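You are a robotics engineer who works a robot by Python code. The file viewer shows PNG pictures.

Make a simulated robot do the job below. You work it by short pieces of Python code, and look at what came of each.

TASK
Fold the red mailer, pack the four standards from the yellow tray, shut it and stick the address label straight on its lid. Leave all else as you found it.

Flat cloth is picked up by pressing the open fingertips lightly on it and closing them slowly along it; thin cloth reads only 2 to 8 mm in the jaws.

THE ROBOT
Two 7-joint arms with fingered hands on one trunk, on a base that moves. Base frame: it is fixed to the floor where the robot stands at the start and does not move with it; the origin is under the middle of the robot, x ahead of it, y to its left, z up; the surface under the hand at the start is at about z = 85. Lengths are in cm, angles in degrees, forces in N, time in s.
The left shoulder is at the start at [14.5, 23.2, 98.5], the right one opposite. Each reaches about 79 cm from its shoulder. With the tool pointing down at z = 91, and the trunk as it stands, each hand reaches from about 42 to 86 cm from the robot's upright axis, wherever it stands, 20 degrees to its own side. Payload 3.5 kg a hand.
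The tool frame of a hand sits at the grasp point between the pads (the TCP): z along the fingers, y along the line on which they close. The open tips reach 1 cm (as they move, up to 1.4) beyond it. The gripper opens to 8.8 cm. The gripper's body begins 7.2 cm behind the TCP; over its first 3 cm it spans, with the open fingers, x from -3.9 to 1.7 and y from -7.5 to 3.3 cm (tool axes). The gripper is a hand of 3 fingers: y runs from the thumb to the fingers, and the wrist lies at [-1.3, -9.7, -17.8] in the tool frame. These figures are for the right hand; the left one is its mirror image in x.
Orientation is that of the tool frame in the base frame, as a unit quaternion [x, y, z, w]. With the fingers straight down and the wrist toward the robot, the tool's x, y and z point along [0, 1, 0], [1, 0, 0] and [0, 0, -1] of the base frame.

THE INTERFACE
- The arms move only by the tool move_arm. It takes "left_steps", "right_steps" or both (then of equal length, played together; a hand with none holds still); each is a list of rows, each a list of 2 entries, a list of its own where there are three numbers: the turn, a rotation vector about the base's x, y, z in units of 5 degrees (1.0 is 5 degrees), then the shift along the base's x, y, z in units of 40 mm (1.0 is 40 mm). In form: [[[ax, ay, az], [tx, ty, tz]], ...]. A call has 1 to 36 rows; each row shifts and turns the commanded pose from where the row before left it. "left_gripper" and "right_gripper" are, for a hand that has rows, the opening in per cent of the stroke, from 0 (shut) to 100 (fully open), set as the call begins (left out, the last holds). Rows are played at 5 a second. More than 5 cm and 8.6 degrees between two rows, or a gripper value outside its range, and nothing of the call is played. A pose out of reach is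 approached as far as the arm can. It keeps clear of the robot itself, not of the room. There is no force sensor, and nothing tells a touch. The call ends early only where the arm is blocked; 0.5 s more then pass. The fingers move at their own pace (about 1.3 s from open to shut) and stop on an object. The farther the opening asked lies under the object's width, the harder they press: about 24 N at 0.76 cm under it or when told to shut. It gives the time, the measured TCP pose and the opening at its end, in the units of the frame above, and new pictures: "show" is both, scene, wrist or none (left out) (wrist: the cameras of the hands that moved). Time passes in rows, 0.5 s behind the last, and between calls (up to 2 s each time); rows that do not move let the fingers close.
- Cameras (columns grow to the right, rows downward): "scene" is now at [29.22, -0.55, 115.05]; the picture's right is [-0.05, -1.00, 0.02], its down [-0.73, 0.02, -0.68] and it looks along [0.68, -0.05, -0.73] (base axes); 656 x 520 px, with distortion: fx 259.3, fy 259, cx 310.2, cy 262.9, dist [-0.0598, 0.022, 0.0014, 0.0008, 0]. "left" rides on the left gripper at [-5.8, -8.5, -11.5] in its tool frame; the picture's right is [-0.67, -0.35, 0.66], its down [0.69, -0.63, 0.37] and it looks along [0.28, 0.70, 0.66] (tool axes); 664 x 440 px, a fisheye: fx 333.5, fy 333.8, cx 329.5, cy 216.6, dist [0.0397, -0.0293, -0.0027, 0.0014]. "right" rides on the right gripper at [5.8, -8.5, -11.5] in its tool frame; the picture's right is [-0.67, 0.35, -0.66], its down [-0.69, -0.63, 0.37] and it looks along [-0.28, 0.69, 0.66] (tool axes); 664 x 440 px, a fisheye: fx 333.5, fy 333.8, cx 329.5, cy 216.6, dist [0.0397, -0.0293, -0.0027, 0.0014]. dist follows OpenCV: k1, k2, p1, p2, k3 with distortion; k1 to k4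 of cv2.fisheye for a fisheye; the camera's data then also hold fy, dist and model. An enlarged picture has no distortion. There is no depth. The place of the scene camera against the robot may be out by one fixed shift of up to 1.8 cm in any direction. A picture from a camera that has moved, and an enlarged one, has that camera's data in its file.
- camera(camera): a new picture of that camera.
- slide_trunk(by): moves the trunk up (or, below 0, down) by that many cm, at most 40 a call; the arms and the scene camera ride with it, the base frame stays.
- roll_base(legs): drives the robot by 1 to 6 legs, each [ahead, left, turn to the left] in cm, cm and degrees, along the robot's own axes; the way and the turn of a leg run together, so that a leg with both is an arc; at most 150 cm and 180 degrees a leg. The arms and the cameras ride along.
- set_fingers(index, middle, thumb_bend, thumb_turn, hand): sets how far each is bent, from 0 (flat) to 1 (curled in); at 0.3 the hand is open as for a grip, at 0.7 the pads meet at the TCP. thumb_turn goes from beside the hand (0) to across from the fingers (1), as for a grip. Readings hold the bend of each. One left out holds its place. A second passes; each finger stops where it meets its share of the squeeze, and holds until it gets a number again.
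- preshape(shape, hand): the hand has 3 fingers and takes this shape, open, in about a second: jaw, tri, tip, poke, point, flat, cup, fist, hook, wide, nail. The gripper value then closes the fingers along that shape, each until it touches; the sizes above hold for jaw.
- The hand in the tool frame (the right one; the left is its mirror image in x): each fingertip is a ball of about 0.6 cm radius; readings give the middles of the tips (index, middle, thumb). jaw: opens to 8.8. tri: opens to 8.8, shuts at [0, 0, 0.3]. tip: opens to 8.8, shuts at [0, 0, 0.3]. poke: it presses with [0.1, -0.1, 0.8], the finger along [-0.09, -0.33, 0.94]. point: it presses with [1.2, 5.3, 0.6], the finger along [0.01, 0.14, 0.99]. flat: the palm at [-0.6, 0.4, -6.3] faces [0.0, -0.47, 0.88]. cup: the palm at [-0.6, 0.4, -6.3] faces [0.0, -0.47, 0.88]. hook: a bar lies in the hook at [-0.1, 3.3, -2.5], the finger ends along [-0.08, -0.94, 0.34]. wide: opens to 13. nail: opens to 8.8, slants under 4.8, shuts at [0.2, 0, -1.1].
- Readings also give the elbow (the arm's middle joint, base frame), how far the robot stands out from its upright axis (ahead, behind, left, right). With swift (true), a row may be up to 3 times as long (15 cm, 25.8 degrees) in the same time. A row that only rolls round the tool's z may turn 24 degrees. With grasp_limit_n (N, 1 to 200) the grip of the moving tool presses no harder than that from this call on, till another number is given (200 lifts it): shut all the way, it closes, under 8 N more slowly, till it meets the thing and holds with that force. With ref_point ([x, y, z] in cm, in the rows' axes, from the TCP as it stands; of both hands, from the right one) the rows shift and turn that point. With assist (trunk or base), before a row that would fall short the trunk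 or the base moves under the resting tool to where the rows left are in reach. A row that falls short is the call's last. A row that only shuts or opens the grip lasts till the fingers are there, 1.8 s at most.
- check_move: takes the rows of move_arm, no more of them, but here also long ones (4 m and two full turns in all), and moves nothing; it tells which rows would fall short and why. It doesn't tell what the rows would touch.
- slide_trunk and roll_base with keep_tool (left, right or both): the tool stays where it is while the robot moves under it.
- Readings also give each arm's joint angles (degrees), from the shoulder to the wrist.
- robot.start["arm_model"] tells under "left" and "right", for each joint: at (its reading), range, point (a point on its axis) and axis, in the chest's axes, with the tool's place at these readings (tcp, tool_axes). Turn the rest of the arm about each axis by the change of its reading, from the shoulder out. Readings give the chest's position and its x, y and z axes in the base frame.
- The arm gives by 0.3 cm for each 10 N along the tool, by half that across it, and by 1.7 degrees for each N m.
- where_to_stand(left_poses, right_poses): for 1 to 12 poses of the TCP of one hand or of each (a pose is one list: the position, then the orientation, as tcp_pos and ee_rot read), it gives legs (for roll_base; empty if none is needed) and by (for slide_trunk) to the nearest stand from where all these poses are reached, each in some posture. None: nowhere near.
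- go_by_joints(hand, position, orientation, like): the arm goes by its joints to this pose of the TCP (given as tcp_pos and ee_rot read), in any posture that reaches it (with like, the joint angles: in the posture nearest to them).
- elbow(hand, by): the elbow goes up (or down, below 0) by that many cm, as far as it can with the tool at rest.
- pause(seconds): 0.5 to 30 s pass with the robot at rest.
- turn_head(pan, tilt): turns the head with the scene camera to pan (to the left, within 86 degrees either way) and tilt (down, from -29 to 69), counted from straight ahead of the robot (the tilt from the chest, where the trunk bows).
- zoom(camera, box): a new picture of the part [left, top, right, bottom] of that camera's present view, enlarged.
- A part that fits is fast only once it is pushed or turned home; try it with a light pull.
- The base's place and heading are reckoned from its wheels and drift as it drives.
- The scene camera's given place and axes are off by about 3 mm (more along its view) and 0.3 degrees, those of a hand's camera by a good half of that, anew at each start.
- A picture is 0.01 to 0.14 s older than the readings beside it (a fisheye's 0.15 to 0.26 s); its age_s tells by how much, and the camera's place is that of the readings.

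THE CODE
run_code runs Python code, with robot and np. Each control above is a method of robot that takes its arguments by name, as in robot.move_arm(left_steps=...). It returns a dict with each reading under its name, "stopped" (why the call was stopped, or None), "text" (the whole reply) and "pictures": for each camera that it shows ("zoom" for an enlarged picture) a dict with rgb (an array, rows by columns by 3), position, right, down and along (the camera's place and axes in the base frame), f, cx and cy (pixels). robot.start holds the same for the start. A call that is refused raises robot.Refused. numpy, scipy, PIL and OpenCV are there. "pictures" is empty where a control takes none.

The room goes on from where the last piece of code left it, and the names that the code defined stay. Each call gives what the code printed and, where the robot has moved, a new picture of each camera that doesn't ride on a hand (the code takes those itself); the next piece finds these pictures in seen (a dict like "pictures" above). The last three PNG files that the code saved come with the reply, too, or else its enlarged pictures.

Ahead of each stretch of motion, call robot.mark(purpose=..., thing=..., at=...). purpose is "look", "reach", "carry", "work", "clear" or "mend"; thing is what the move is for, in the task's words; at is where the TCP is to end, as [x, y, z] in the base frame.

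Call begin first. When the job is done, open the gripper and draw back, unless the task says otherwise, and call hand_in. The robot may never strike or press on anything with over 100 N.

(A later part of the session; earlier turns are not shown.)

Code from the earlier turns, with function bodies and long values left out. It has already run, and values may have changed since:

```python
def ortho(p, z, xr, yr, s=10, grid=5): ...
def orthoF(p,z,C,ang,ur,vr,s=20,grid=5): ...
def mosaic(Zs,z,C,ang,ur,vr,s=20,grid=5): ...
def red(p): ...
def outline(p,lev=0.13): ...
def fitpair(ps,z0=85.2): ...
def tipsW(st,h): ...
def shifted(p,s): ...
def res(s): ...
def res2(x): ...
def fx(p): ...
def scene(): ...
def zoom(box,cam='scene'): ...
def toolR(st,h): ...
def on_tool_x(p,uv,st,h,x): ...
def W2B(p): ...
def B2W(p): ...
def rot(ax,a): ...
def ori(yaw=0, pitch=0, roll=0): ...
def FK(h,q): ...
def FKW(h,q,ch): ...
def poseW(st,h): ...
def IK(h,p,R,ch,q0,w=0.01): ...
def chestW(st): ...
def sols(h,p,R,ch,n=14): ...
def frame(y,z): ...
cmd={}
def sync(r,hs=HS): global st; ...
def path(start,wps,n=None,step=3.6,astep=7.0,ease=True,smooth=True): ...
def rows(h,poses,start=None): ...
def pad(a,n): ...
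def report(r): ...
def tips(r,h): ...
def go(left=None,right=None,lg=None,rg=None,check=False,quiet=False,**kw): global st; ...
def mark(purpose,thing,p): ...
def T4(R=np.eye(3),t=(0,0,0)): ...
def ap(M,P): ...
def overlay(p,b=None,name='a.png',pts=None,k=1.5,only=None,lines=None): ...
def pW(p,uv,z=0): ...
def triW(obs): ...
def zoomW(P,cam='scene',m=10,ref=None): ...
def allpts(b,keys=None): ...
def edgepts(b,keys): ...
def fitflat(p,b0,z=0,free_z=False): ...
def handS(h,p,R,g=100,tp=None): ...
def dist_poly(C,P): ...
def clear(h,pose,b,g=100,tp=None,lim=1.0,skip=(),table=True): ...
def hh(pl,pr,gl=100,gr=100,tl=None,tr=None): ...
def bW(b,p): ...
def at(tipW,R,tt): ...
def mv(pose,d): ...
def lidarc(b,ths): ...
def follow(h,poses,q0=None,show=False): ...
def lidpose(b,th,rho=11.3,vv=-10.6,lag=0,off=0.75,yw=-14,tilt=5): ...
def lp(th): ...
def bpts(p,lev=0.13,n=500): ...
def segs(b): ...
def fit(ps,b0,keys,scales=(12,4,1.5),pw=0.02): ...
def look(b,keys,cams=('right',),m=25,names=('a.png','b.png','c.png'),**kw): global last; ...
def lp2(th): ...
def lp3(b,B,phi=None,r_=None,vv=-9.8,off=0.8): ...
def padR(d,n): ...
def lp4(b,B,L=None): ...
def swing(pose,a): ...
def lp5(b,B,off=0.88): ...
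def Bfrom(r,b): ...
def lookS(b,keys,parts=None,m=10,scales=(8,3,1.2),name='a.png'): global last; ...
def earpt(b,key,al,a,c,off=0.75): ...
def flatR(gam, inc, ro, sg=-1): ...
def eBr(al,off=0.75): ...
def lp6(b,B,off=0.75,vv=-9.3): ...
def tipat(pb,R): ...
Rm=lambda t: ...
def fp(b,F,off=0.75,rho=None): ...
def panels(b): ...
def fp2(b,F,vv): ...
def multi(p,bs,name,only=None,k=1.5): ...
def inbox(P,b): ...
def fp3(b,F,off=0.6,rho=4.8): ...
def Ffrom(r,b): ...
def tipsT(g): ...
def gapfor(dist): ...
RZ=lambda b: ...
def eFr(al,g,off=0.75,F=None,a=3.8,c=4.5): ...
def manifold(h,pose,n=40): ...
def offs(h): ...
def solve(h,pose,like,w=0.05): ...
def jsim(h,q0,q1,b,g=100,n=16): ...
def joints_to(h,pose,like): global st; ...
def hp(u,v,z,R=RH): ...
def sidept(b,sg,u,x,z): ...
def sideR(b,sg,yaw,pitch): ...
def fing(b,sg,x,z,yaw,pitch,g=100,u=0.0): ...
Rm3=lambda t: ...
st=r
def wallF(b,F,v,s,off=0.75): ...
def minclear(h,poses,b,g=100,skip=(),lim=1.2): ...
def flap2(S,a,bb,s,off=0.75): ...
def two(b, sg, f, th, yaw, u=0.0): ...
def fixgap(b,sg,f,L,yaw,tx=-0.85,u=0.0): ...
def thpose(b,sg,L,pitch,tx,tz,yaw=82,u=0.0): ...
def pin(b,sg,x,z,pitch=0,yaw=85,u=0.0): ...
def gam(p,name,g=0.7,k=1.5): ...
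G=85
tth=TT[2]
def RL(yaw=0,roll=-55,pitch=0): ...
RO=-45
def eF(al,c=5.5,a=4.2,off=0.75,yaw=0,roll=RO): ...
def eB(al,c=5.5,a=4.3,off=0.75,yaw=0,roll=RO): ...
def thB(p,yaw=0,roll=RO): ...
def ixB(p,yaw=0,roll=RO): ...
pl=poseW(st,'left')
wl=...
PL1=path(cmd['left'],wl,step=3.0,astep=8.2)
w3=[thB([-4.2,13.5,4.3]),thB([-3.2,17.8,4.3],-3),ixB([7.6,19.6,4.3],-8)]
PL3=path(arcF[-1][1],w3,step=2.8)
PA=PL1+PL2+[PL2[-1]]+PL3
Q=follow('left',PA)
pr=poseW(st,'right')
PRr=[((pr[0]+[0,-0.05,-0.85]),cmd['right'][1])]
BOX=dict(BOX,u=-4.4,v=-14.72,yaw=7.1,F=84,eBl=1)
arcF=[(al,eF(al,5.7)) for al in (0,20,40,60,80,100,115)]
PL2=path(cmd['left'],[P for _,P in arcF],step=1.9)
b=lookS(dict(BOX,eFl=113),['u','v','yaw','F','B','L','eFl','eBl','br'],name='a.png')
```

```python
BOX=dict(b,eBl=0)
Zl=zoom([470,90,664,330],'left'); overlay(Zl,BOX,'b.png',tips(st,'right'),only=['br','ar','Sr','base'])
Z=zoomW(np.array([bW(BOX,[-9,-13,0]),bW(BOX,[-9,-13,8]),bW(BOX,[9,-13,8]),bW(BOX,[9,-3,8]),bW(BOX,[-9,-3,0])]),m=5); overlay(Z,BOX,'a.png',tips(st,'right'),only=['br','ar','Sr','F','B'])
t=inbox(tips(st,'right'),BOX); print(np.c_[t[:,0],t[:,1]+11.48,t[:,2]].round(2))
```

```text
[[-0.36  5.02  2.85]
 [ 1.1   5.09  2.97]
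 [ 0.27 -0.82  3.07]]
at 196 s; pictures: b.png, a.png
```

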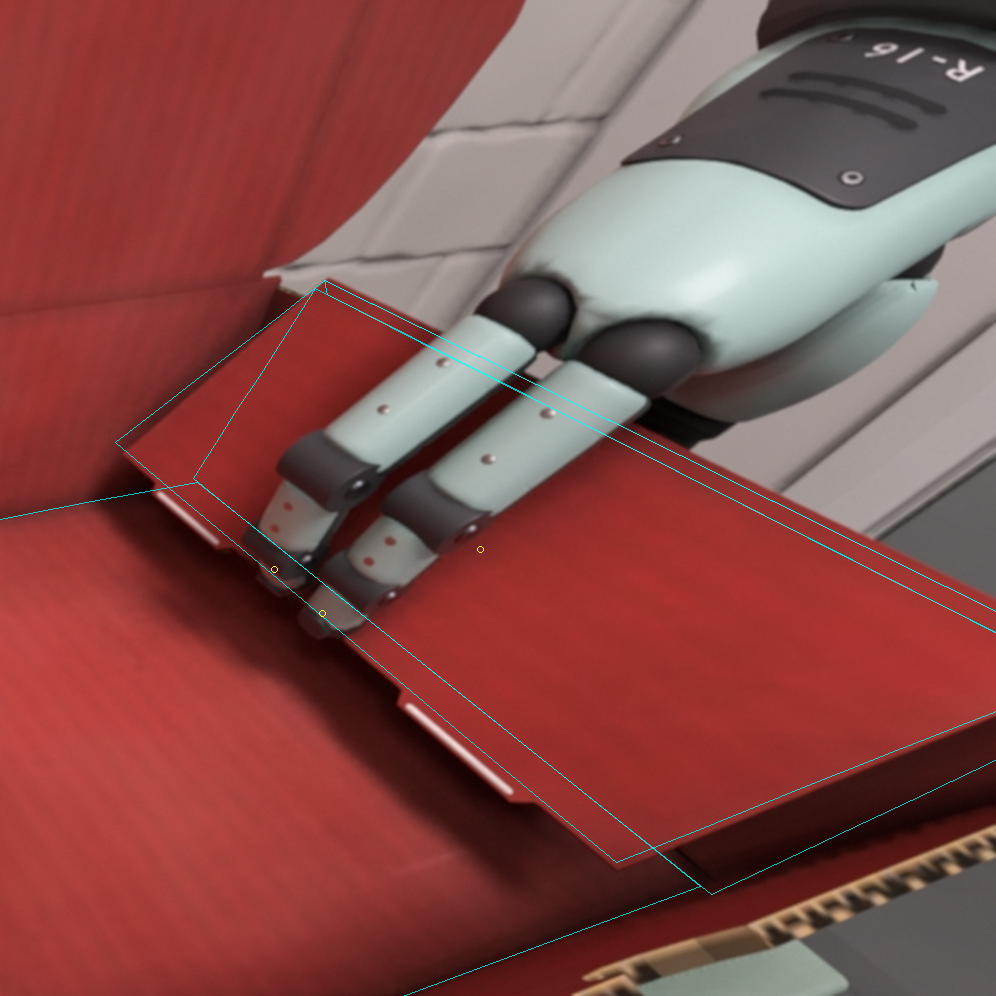

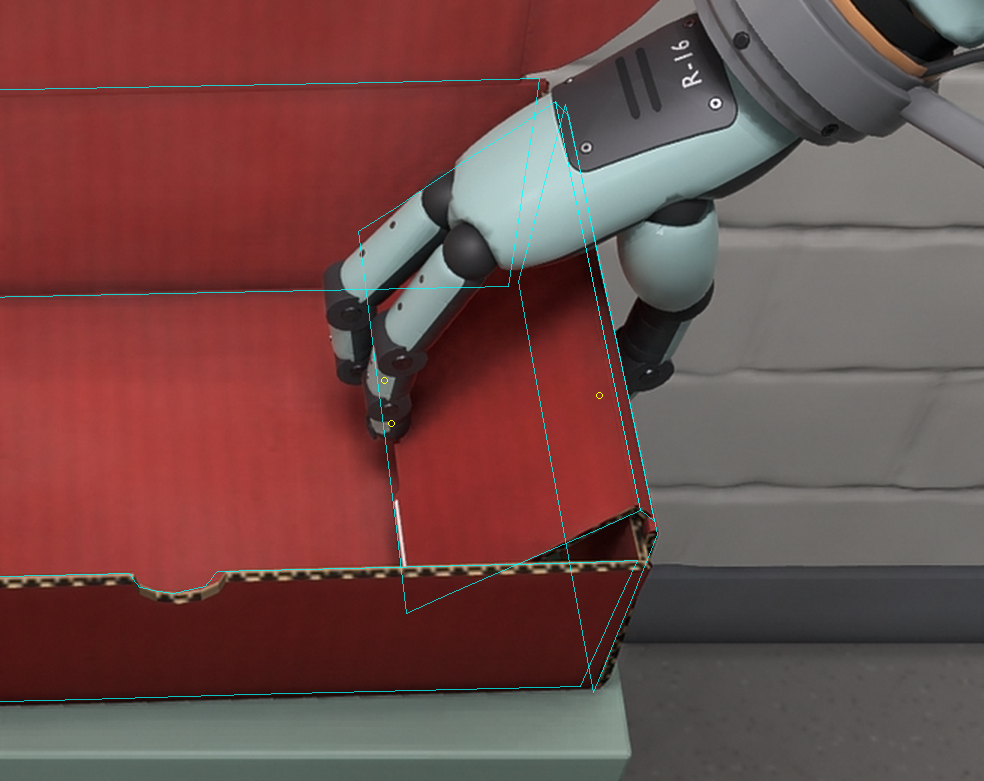

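```python
BOX=dict(BOX,eFl=65,br=94)
R_=[pin(BOX,-1,1.5,4.0,2,89,0.2),pin(BOX,-1,1.4,4.9,4,90,0.2),pin(BOX,-1,1.4,5.0,5,90,0.2),pin(BOX,-1,1.35,5.0,5,90,0.2),pin(BOX,-1,1.3,4.8,5,90,0.2),pin(BOX,-1,1.3,4.5,5,90,0.2),pin(BOX,-1,1.3,4.3,5,90,0.2)]
print(inbox(cmd['right'][0],BOX)+[0,11.48,0],inbox(cmd['left'][0]+cmd['left'][1]@tth,BOX))
w3=[thB([-4.6,13.6,4.5],2),thB([-3.0,17.6,4.4],-2),ixB([7.8,19.6,4.3],-6),ixB([9.7,18.2,4.3],-7),eB(0,5.9,4.3,1.3,-7)]
PL3=path(cmd['left'],w3,step=2.6); print(len(PL3),minclear('left',PL3[2:],BOX,G))
mark('reach','back-left ear of the red mailer',PL3[-1][0])
r=go(left=PL3,right=R_,rg=30)
t=inbox(tips(st,'right'),BOX); print(np.c_[t[:,0],t[:,1]+11.48,t[:,2]].round(2))
b=lookS(dict(BOX),['u','v','yaw','F','B','L','eFl','br'],name='a.png')
overlay(robot.camera(camera='left')['pictures']['left'],b,'b.png',np.vstack([tips(st,'left'),tips(st,'right')]))
```

```text
[0.03 1.42 3.05] [-4.1   9.91  4.75]
7 {'midtip/eBl': (0.98, 4), 'idxtip/eBl': (0.63, 4), 'idx/eBl': (0.37, 4), 'mid/eBl': (0.89, 4)}
left tcp [1.08 2.65 3.65] err [-0.04 -0.17  0.11] aerr [-0.1  0.2 -0.1] gap 7.39 bend [0.36, 0.36, 0.37, 0.98] elbow [-31.  31.  24.] q [ 58.  67. -64.  93. 109. -25.  37.]
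    tips [[5.29, 1.74, 3.74], [5.41, 2.71, 2.83], [-3.31, 2.89, 3.55]]
right tcp [ -2.72 -25.48   4.01] err [ 0.1   0.12 -0.02] aerr [-0.1  0.2 -0. ] gap 3.47 bend [0.5, 0.5, 0.59, 1.0] elbow [-26. -50.  13.] q [  54.   32.  -25.   81.  115. -103.  -21.]
    tips [[-3.17, -22.71, 3.94], [-1.96, -22.6, 3.98], [-2.79, -27.04, 3.75]]
t 199.1 chest [-54.56 -16.    29.34]
[[-0.04  4.2   4.21]
 [ 1.18  4.27  4.25]
 [ 0.18 -0.14  4.02]]
fit {'u': -2.48, 'v': -14.98, 'yaw': -0.43, 'F': 83.02, 'B': 80.86, 'L': -2.11, 'eFl': 62.04, 'br': 92.89} med px 1.5
at 199 s; pictures: scene, a.png, b.png
```

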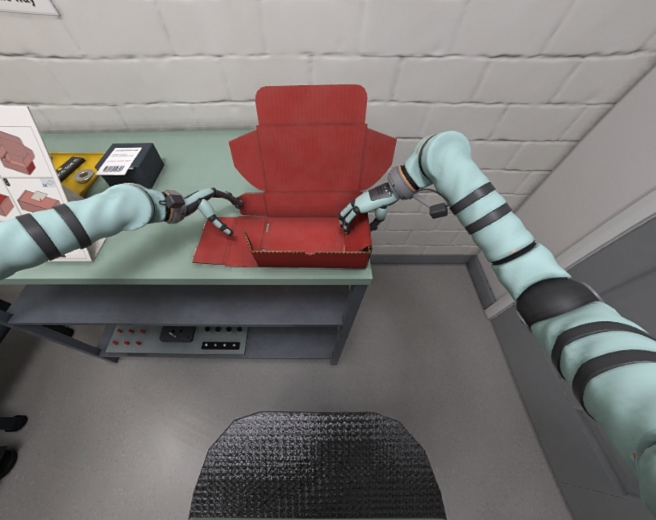

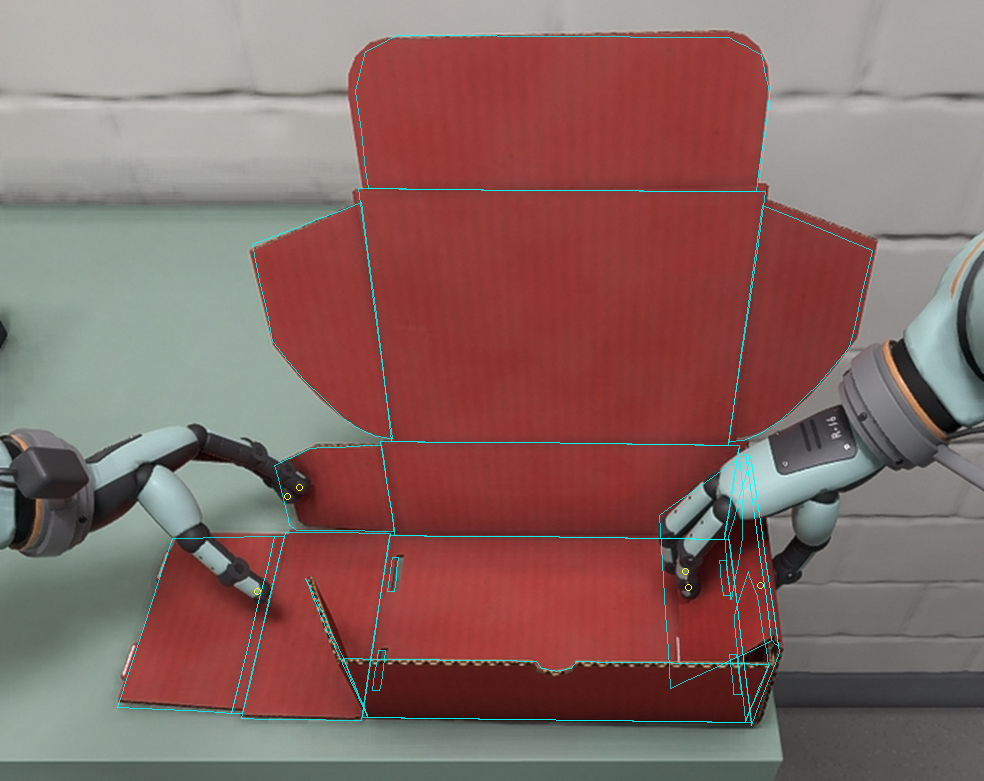

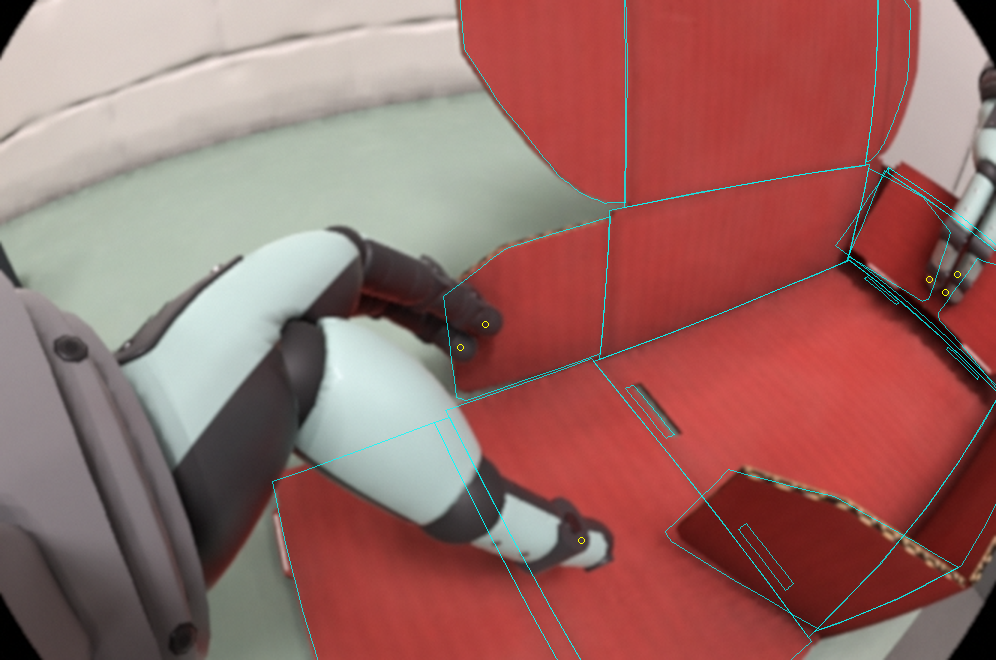

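```python
Z=zoomW(allpts(b),m=12); Pl=robot.camera(camera='left')['pictures']['left']; Pr=robot.camera(camera='right')['pictures']['right']
b2=fit([Z,Pl,Pr],dict(b,pit=0.01,rol=0.01,B=80,L=1.5),['u','v','z','yaw','rol','pit','F','B','L','eFl','eBl','br','Sr'],scales=(8,3,1.2))
overlay(Z,b2,'a.png',np.vstack([tips(st,'left'),tips(st,'right')])); overlay(Pl,b2,'b.png'); overlay(Pr,b2,'c.png',tips(st,'right'))
```

```text
fit {'u': -2.52, 'v': -15.28, 'z': 0.0, 'yaw': -1.16, 'rol': -1.66, 'pit': -0.68, 'F': 77.02, 'B': 80.68, 'L': -0.62, 'eFl': 64.91, 'eBl': -4.23, 'br': 90.36, 'Sr': 87.26} med px 2.09
at 199 s; pictures: a.png, b.png, c.png
```

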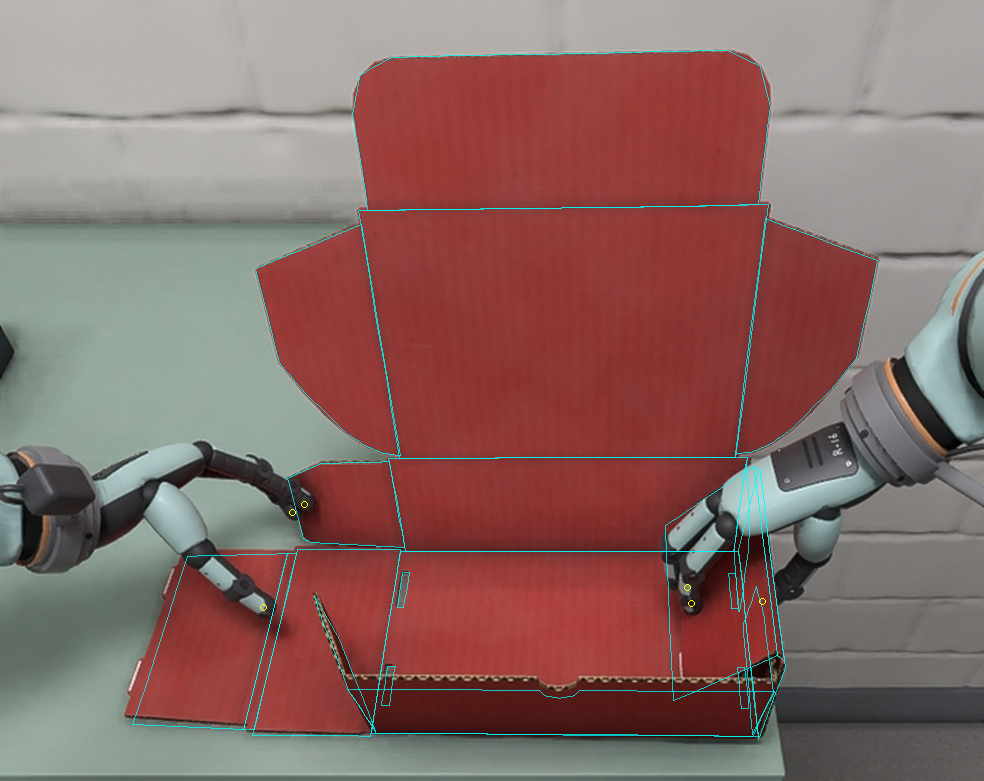

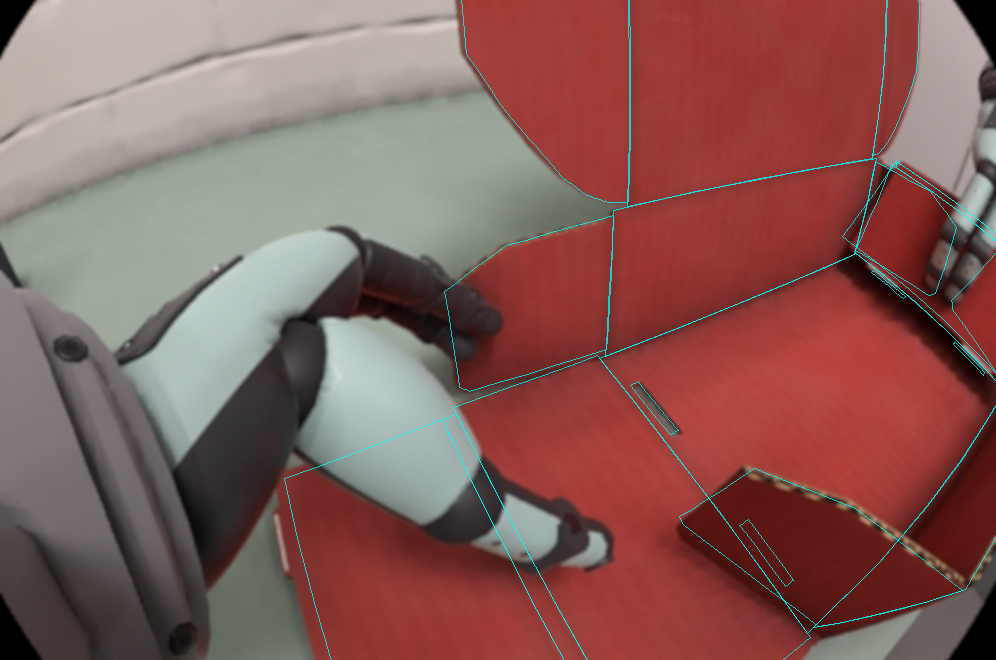

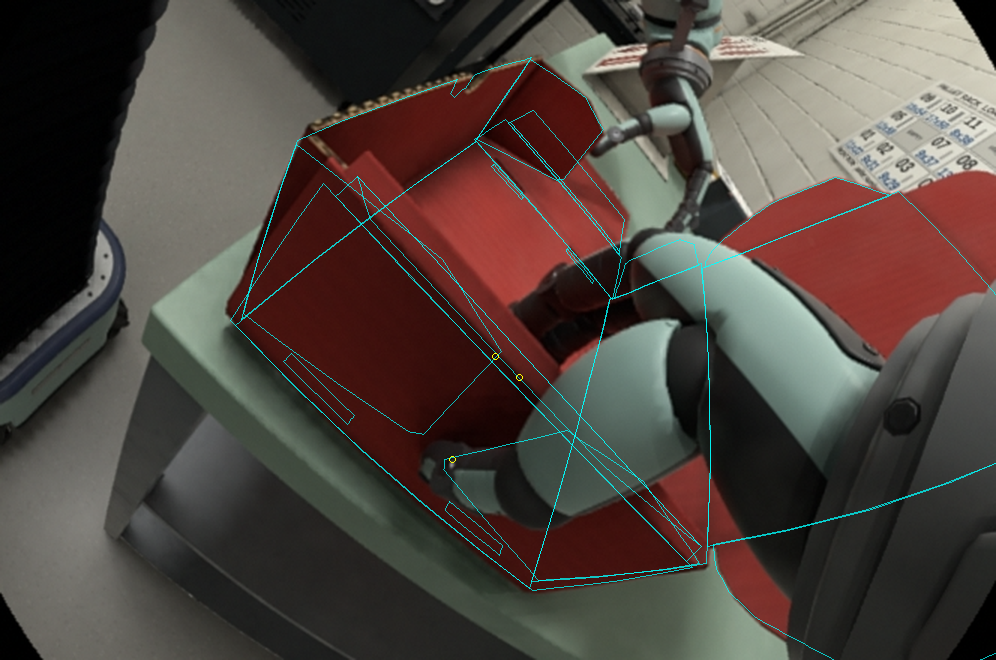

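```python
for z0,ro in ((0.0,-1.0),(0.4,-2.0),(0.6,-1.0)):
    b3=fit([Z,Pr],dict(b,z=z0,pit=0.01,rol=ro,B=80,L=1.5,F=83,Sr=90,ar=50,br=95,eFl=64,u=-2.5,v=-15.0,yaw=-0.8),['u','v','z','yaw','rol','pit','F','B','br','Sr'],scales=(5,2,1.0))
overlay(Z,b3,'a.png',np.vstack([tips(st,'left'),tips(st,'right')])); overlay(Pl,b3,'b.png'); overlay(Pr,b3,'c.png',tips(st,'right'))
```

```text
fit {'u': -2.73, 'v': -15.51, 'z': 0.04, 'yaw': -0.99, 'rol': -2.06, 'pit': 0.47, 'F': 79.17, 'B': 79.93, 'br': 88.47, 'Sr': 89.58} med px 1.69
fit {'u': -2.73, 'v': -15.51, 'z': 0.04, 'yaw': -0.99, 'rol': -2.06, 'pit': 0.47, 'F': 79.17, 'B': 79.93, 'br': 88.47, 'Sr': 89.58} med px 1.69
fit {'u': -2.73, 'v': -15.51, 'z': 0.04, 'yaw': -0.99, 'rol': -2.06, 'pit': 0.47, 'F': 79.17, 'B': 79.93, 'br': 88.47, 'Sr': 89.58} med px 1.69
at 199 s; pictures: a.png, b.png, c.png
```

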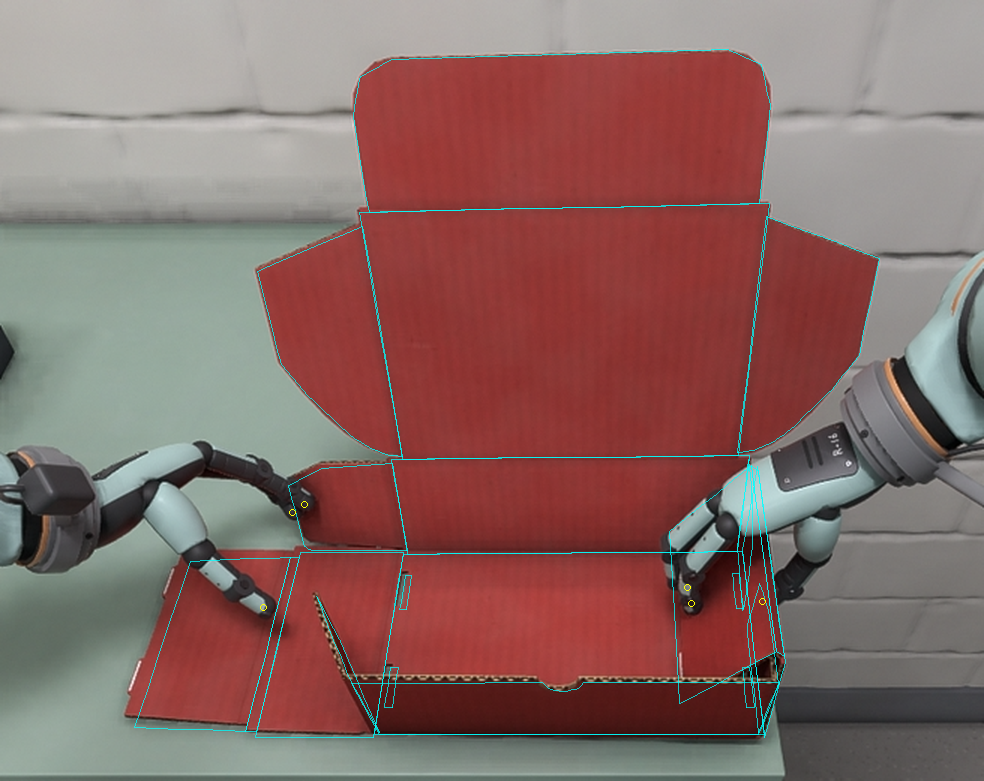

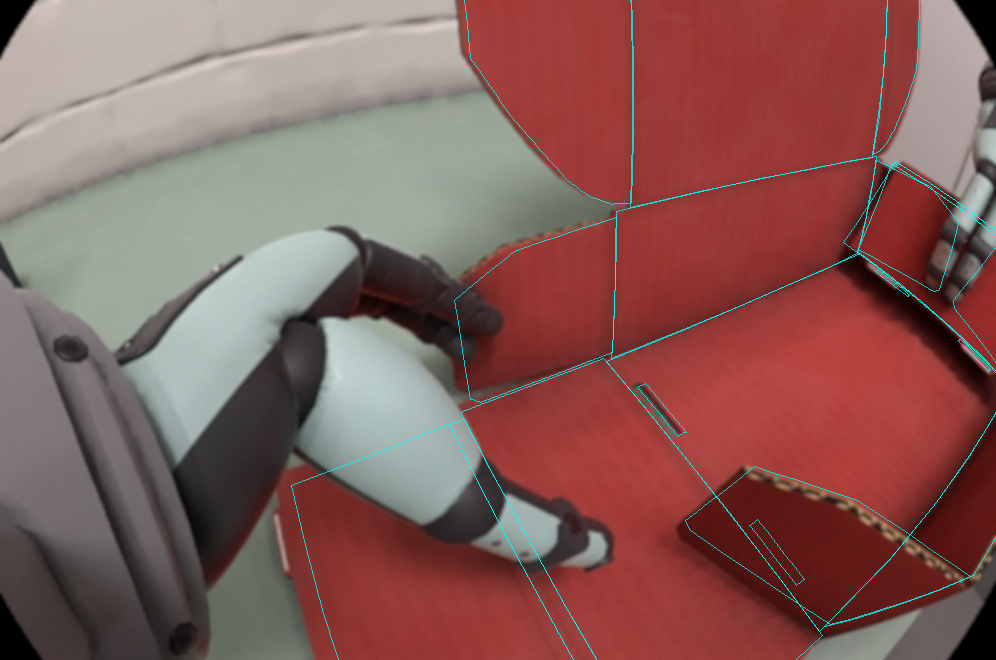

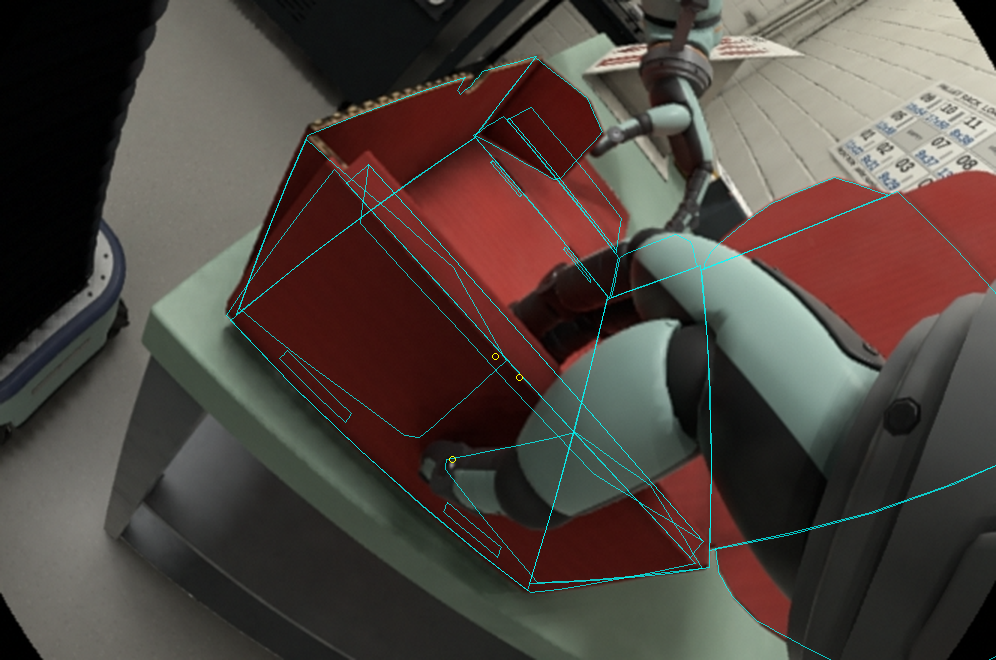

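```python
BOX=dict(BOX,u=-2.6,v=-15.1,yaw=-1.0,z=-0.27,F=82,B=80,L=1,eFl=64,eBl=-3,br=95,ar=50,Sr=90)
print(inbox(tips(st,'left'),BOX))
w3=[ixB([7.3,19.3,4.3],-4),ixB([8.9,20.2,4.3],-4),ixB([10.3,19.0,4.3],-5),eB(-3,5.9,4.3,1.7,-5)]
PL3=path(cmd['left'],w3,step=1.9); print(len(PL3),minclear('left',PL3[1:],BOX,G))
R_=path(cmd['right'],[mv(cmd['right'],[0,0,-1.7])],n=4)
mark('mend','back-left ear of the red mailer',PL3[-1][0])
r=go(left=PL3,right=R_)
b=lookS(dict(BOX),['u','v','yaw','F','B','L','eFl','br'],name='a.png')
t=inbox(tips(st,'right'),b); print(np.c_[t[:,0],t[:,1]+11.48,t[:,2]].round(2))
overlay(robot.camera(camera='left')['pictures']['left'],b,'b.png',np.vstack([tips(st,'left'),tips(st,'right')]))
```

```text
[[ 7.59 16.98  4.01]
 [ 7.7  17.95  3.1 ]
 [-1.02 17.97  3.82]]
6 {'idxtip/eBl': (1.03, 4), 'idx/eBl': (0.67, 4), 'mid/eBl': (1.14, 4)}
left tcp [3.44 2.32 3.6 ] err [-0.1  -0.3   0.16] aerr [-0.1  0.3 -0.2] gap 7.37 bend [0.36, 0.36, 0.37, 0.98] elbow [-30.  30.  22.] q [ 58.  62. -60.  84. 116. -31.  30.]
    tips [[7.62, 1.32, 3.68], [7.76, 2.28, 2.77], [-0.95, 2.65, 3.51]]
right tcp [ -2.76 -25.49   3.05] err [0.07 0.11 0.72] aerr [ 0.5 -0.  -0.2] gap 3.4 bend [0.51, 0.51, 0.59, 1.0] elbow [-26. -50.  13.] q [  53.   31.  -24.   80.  114. -102.  -24.]
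    tips [[-3.37, -22.81, 3.11], [-1.99, -22.62, 3.05], [-2.63, -27.1, 2.83]]
t 200.9 chest [-54.65 -15.93  29.26]
fit {'u': -2.96, 'v': -15.07, 'yaw': -0.75, 'F': 81.52, 'B': 80.7, 'L': 1.1, 'eFl': 64.58, 'br': 95.06} med px 0.83
[[-0.3   3.73  3.38]
 [ 1.07  3.94  3.32]
 [ 0.49 -0.55  3.1 ]]
at 201 s; pictures: scene, a.png, b.png
```

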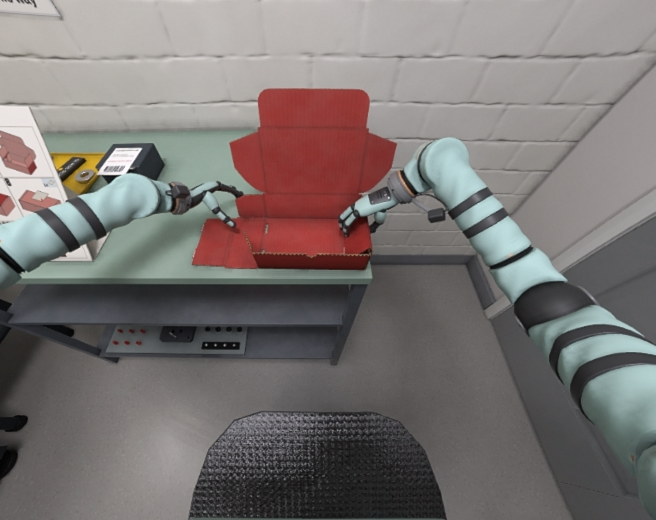

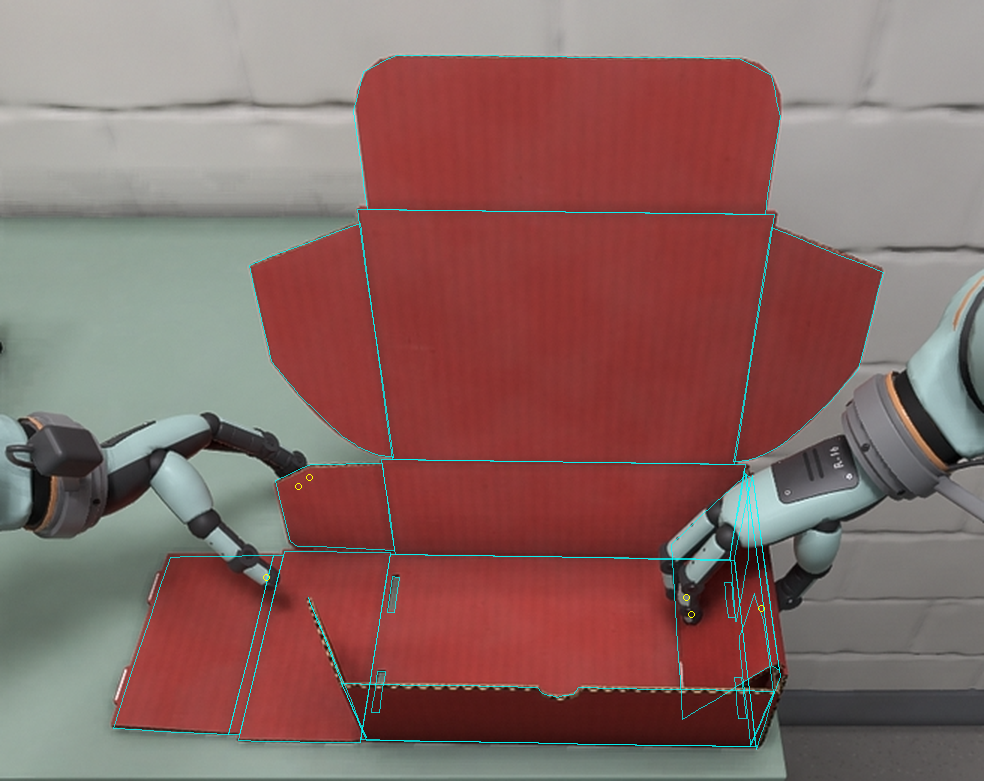

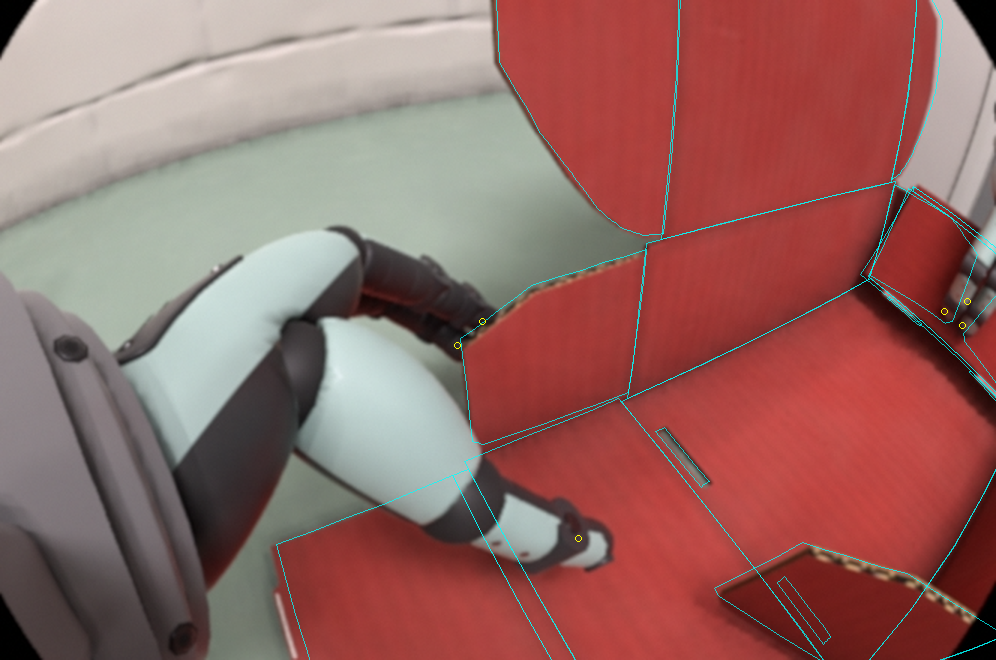

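```python
BOX=dict(b,eBl=-1)
arcB=[eB(al,c,yaw=y) for al,c,y in ((5,5.8,-5),(22,5.7,-4),(40,5.6,-2),(55,5.3,0),(68,4.6,0))]
PB=path(cmd['left'],arcB,step=1.7); print(len(PB),minclear('left',PB,BOX,G,skip=('eBl',)))
mark('work','back-left ear of the red mailer',PB[-1][0])
r=go(left=PB)
b=lookS(dict(BOX,eBl=66),['u','v','yaw','F','B','L','eFl','eBl','br'],name='a.png')
print(inbox(tips(st,'left'),b))
overlay(robot.camera(camera='left')['pictures']['left'],b,'b.png',np.vstack([tips(st,'left'),tips(st,'right')]))
```

```text
7 {'thtip/eFl': (0.41, 6), 'th/eFl': (0.67, 6)}
left tcp [-2.95 -1.07  4.56] err [ 0.02 -0.07  0.12] aerr [-0.1  0.1  0.2] gap 7.38 bend [0.37, 0.36, 0.37, 0.98] elbow [-32.  32.  25.] q [ 58.  70. -66. 108.  64. -24.  86.]
    tips [[1.29, -1.72, 4.58], [1.36, -0.69, 3.75], [-7.35, -1.16, 4.45]]
right tcp [ -2.77 -25.49   3.04] err [0.05 0.11 0.71] aerr [ 0.4  0.1 -0.2] gap 3.4 bend [0.51, 0.51, 0.59, 1.0] elbow [-26. -50.  13.] q [  53.   31.  -24.   80.  114. -102.  -23.]
    tips [[-3.38, -22.8, 3.09], [-2.0, -22.62, 3.03], [-2.65, -27.09, 2.82]]
t 202.8 chest [-54.77 -15.9   29.16]
fit {'u': -3.1, 'v': -15.05, 'yaw': -0.13, 'F': 80.95, 'B': 80.37, 'L': 1.57, 'eFl': 65.32, 'eBl': 25.82, 'br': 95.91} med px 0.79
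[[ 4.36 13.34  4.85]
 [ 4.43 14.37  4.02]
 [-4.28 13.88  4.72]]
at 203 s; pictures: scene, a.png, b.png
```

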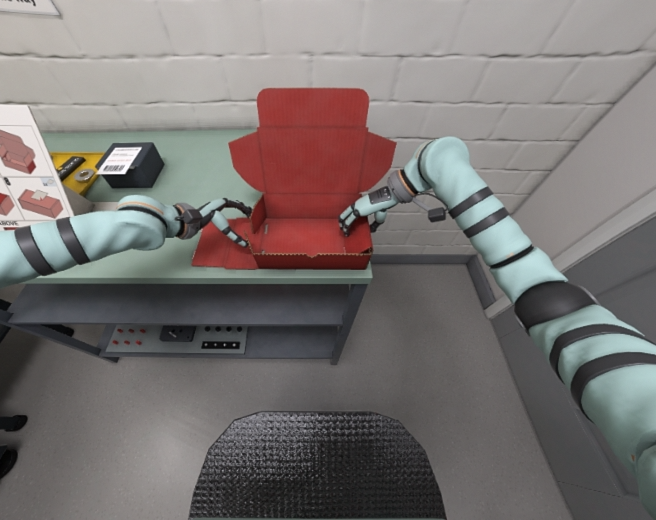

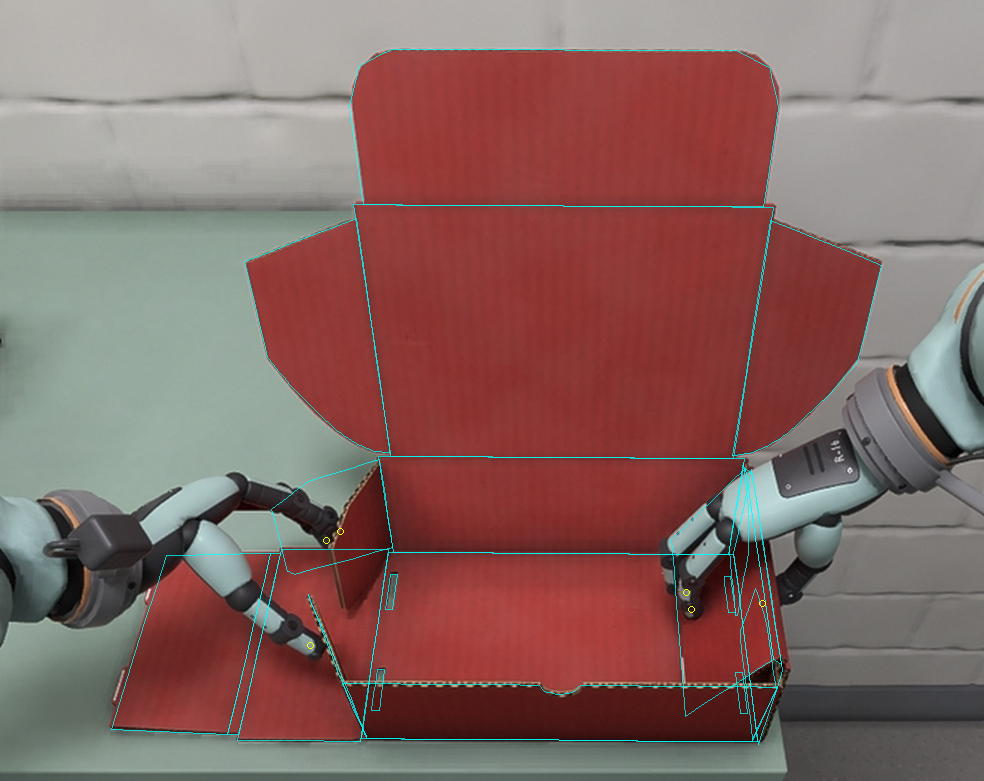

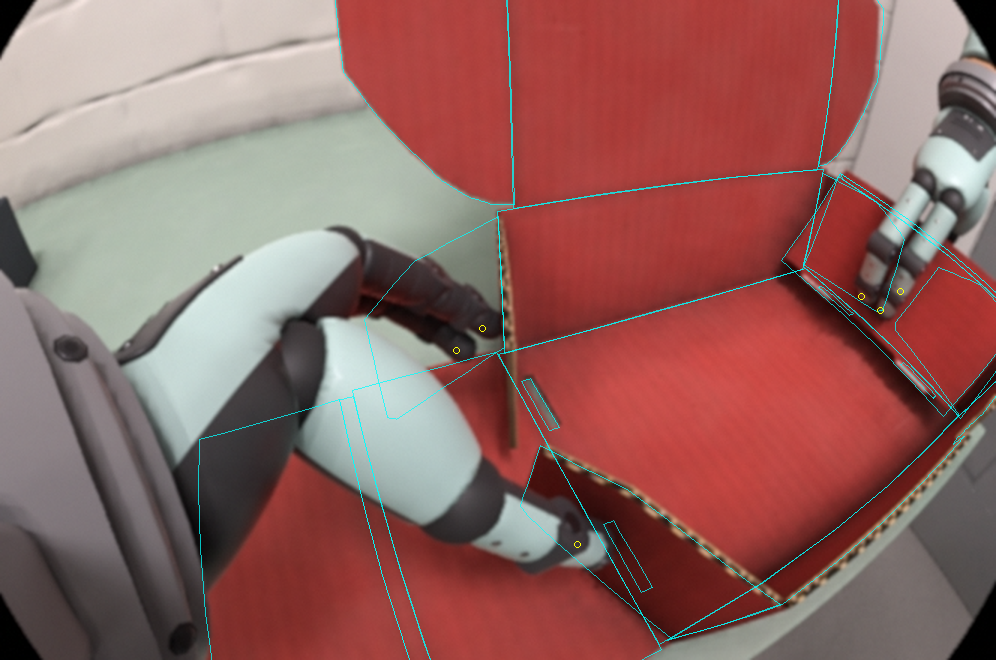

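```python
BOX=dict(b,eBl=66)
Pe=(bW(BOX,[0.05,7.1,4.4]),RL(0,RO))
PB=path(cmd['left'],[Pe],step=1.3)
mark('work','left ears of the red mailer',Pe[0])
r=go(left=PB+[Pe]*20)
b=lookS(dict(BOX,eBl=146,eFl=146),['u','v','yaw','F','B','L','eFl','eBl','br'],name='a.png')
print(inbox(tips(st,'left'),b))
overlay(robot.camera(camera='left')['pictures']['left'],b,'b.png',np.vstack([tips(st,'left'),tips(st,'right')]))
```

```text
left tcp [-3.11 -8.07  4.28] err [-0.07 -0.12  0.15] aerr [-0.1  0.  -0.1] gap 7.41 bend [0.37, 0.36, 0.36, 0.98] elbow [-29.  29.  20.] q [ 56.  58. -60. 109.  53. -38. 101.]
    tips [[1.1, -8.65, 4.4], [1.2, -7.67, 3.47], [-7.36, -8.27, 4.06]]
right tcp [ -2.78 -25.5    3.03] err [0.05 0.1  0.7 ] aerr [ 0.3  0.1 -0. ] gap 3.4 bend [0.51, 0.51, 0.59, 1.0] elbow [-26. -50.  13.] q [  53.   31.  -24.   80.  114. -102.  -23.]
    tips [[-3.4, -22.81, 3.08], [-2.01, -22.63, 3.02], [-2.65, -27.1, 2.81]]
t 208.3 chest [-54.74 -15.93  29.16]
fit {'u': -3.1, 'v': -15.07, 'yaw': -0.04, 'F': 82.67, 'B': 80.4, 'L': 1.51, 'eFl': 153.42, 'eBl': 82.33, 'br': 95.31} med px 0.89
[[ 4.2   6.43  4.67]
 [ 4.29  7.41  3.74]
 [-4.26  6.8   4.33]]
at 208 s; pictures: scene, a.png, b.png
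```

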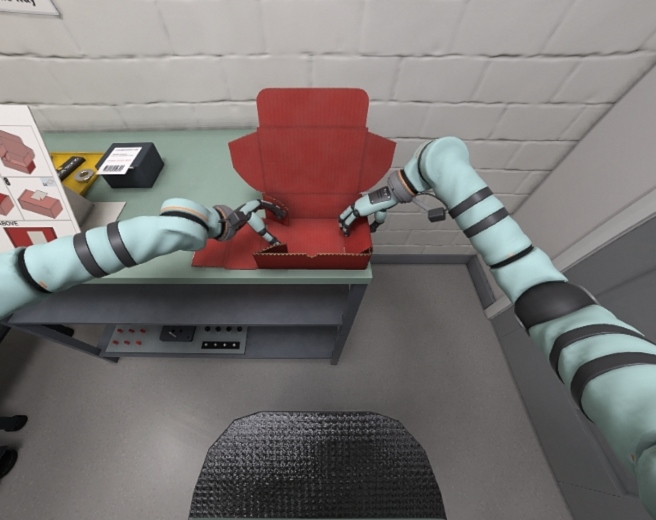

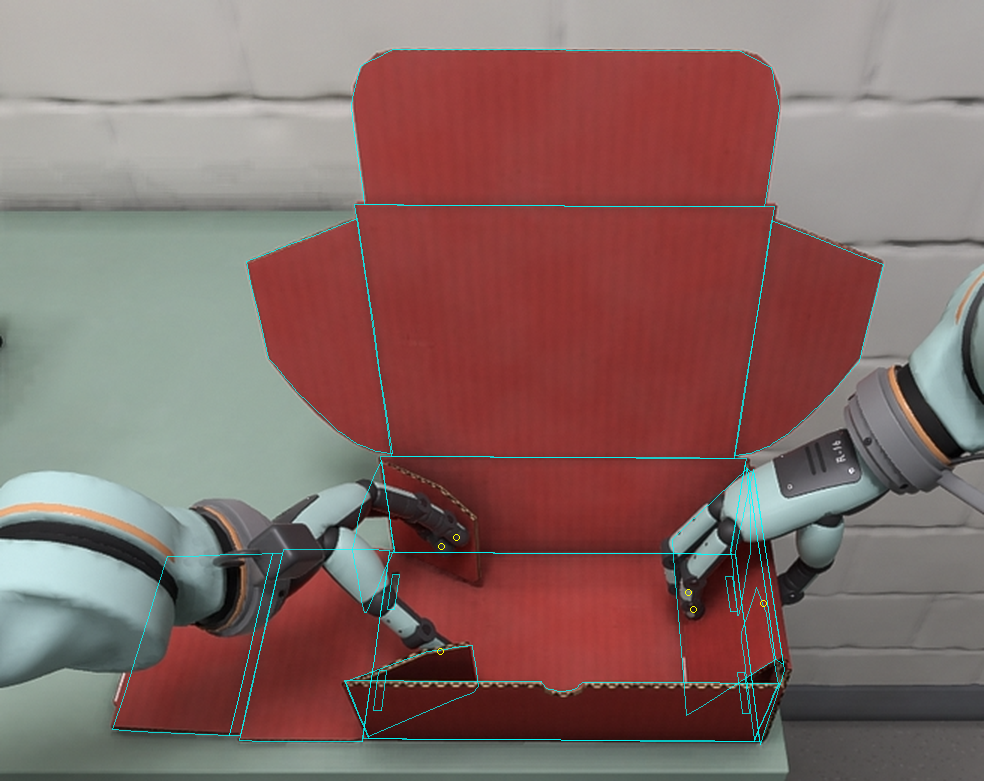

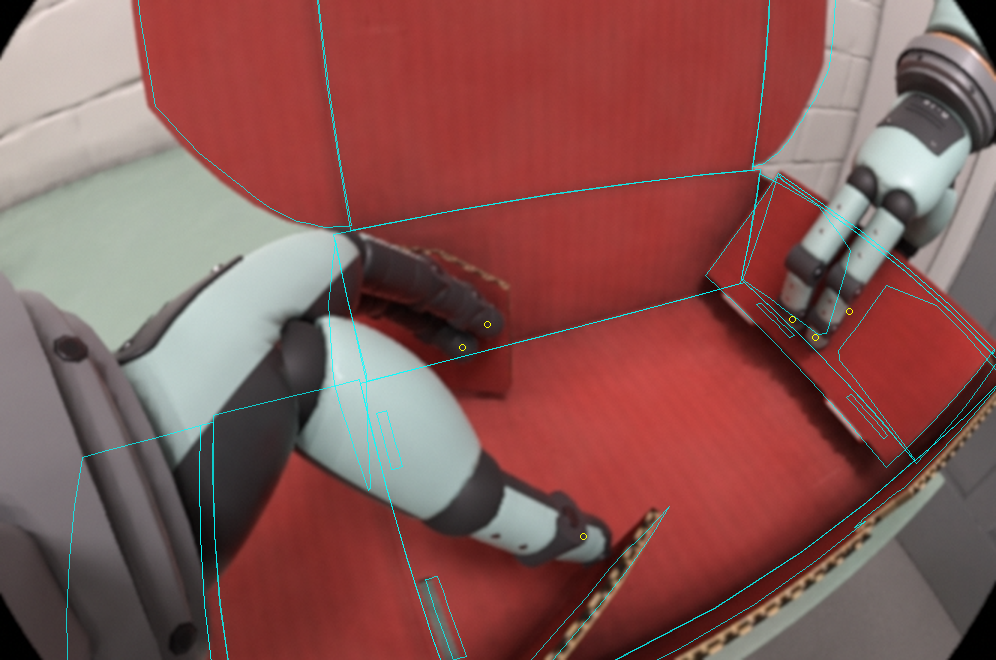

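```python
BOX=dict(b,eBl=86,eFl=87,F=82.5)
W=[(bW(BOX,[0.05,10.5,4.5]),RL(0,-47)),(bW(BOX,[0.05,13.6,5.6]),RL(0,-55,2)),(bW(BOX,[0.05,13.8,8.6]),RL(0,-67,6)),(bW(BOX,[0.05,11.8,9.4]),RL(0,-75,8)),(bW(BOX,[0.05,10.7,9.0]),RL(0,-75,8))]
PW=path(cmd['left'],W,step=2.0)
print(len(PW),minclear('left',PW[3:],BOX,76))
for q,e in follow('left',PW)[::2]: print(q.round(),round(e,2))
go(left=PW,check=True)
mark('reach','left ears of the red mailer',PW[-1][0])
r=go(left=PW,lg=76)
b=lookS(dict(BOX),['u','v','yaw','F','B','L','eFl','eBl','br'],name='a.png')
print(inbox(tips(st,'left'),b))
Pl=robot.camera(camera='left')['pictures']['left']; overlay(Pl,b,'b.png',np.vstack([tips(st,'left'),tips(st,'right')]))
overlay(zoom([280,20,480,220],'right'),b,'c.png',tips(st,'left'),only=['eFl','eBl','F','B'])
```

```text
9 {'thtip/eFl': (0.82, 5), 'idx/eBl': (1.19, 0), 'idxtip/eBl': (0.75, 0), 'mid/eBl': (0.73, 5), 'midtip/eBl': (0.85, 5), 'th/eFl': (0.77, 5)}
[ 56.  59. -60. 109.  55. -36.  99.] 0.0
[ 54.  66. -61. 108.  58. -24.  92.] 0.0
[ 55.  71. -67. 107.  61.  -5.  84.] 0.0
[ 55.  71. -69. 105.  57.  11.  84.] 0.0
[ 51.  66. -64. 104.  58.  12.  80.] 0.0
9 rows: every row is in reach
left fingertips at the last pose, as now bent (base frame): [[48.6, -9.4, 95.4], [49.0, -9.2, 94.1], [41.1, -6.1, 93.8]]
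left tcp [-3.26 -4.57  8.87] err [-0.22 -0.2   0.14] aerr [-0.2 -0.1 -0.2] gap 6.85 bend [0.4, 0.4, 0.39, 0.99] elbow [-32.  32.  21.] q [ 52.  66. -66. 104.  62.  14.  76.]
    tips [[0.58, -5.11, 9.78], [0.71, -4.63, 8.53], [-7.21, -4.84, 8.2]]
right tcp [ -2.81 -25.5    3.02] err [0.02 0.1  0.69] aerr [0.3 0.1 0.1] gap 3.38 bend [0.51, 0.51, 0.59, 1.0] elbow [-26. -50.  13.] q [  53.   31.  -25.   80.  114. -102.  -23.]
    tips [[-3.43, -22.82, 3.07], [-2.0, -22.67, 2.98], [-2.68, -27.11, 2.8]]
t 210.5 chest [-54.77 -15.92  29.16]
fit {'u': -3.1, 'v': -15.09, 'yaw': -0.03, 'F': 82.35, 'B': 80.29, 'L': 1.73, 'eFl': 78.07, 'eBl': 84.94, 'br': 95.26} med px 0.8
[[ 3.68  9.98 10.05]
 [ 3.81 10.46  8.8 ]
 [-4.11 10.25  8.47]]
at 210 s; pictures: scene, a.png, b.png, c.png
```

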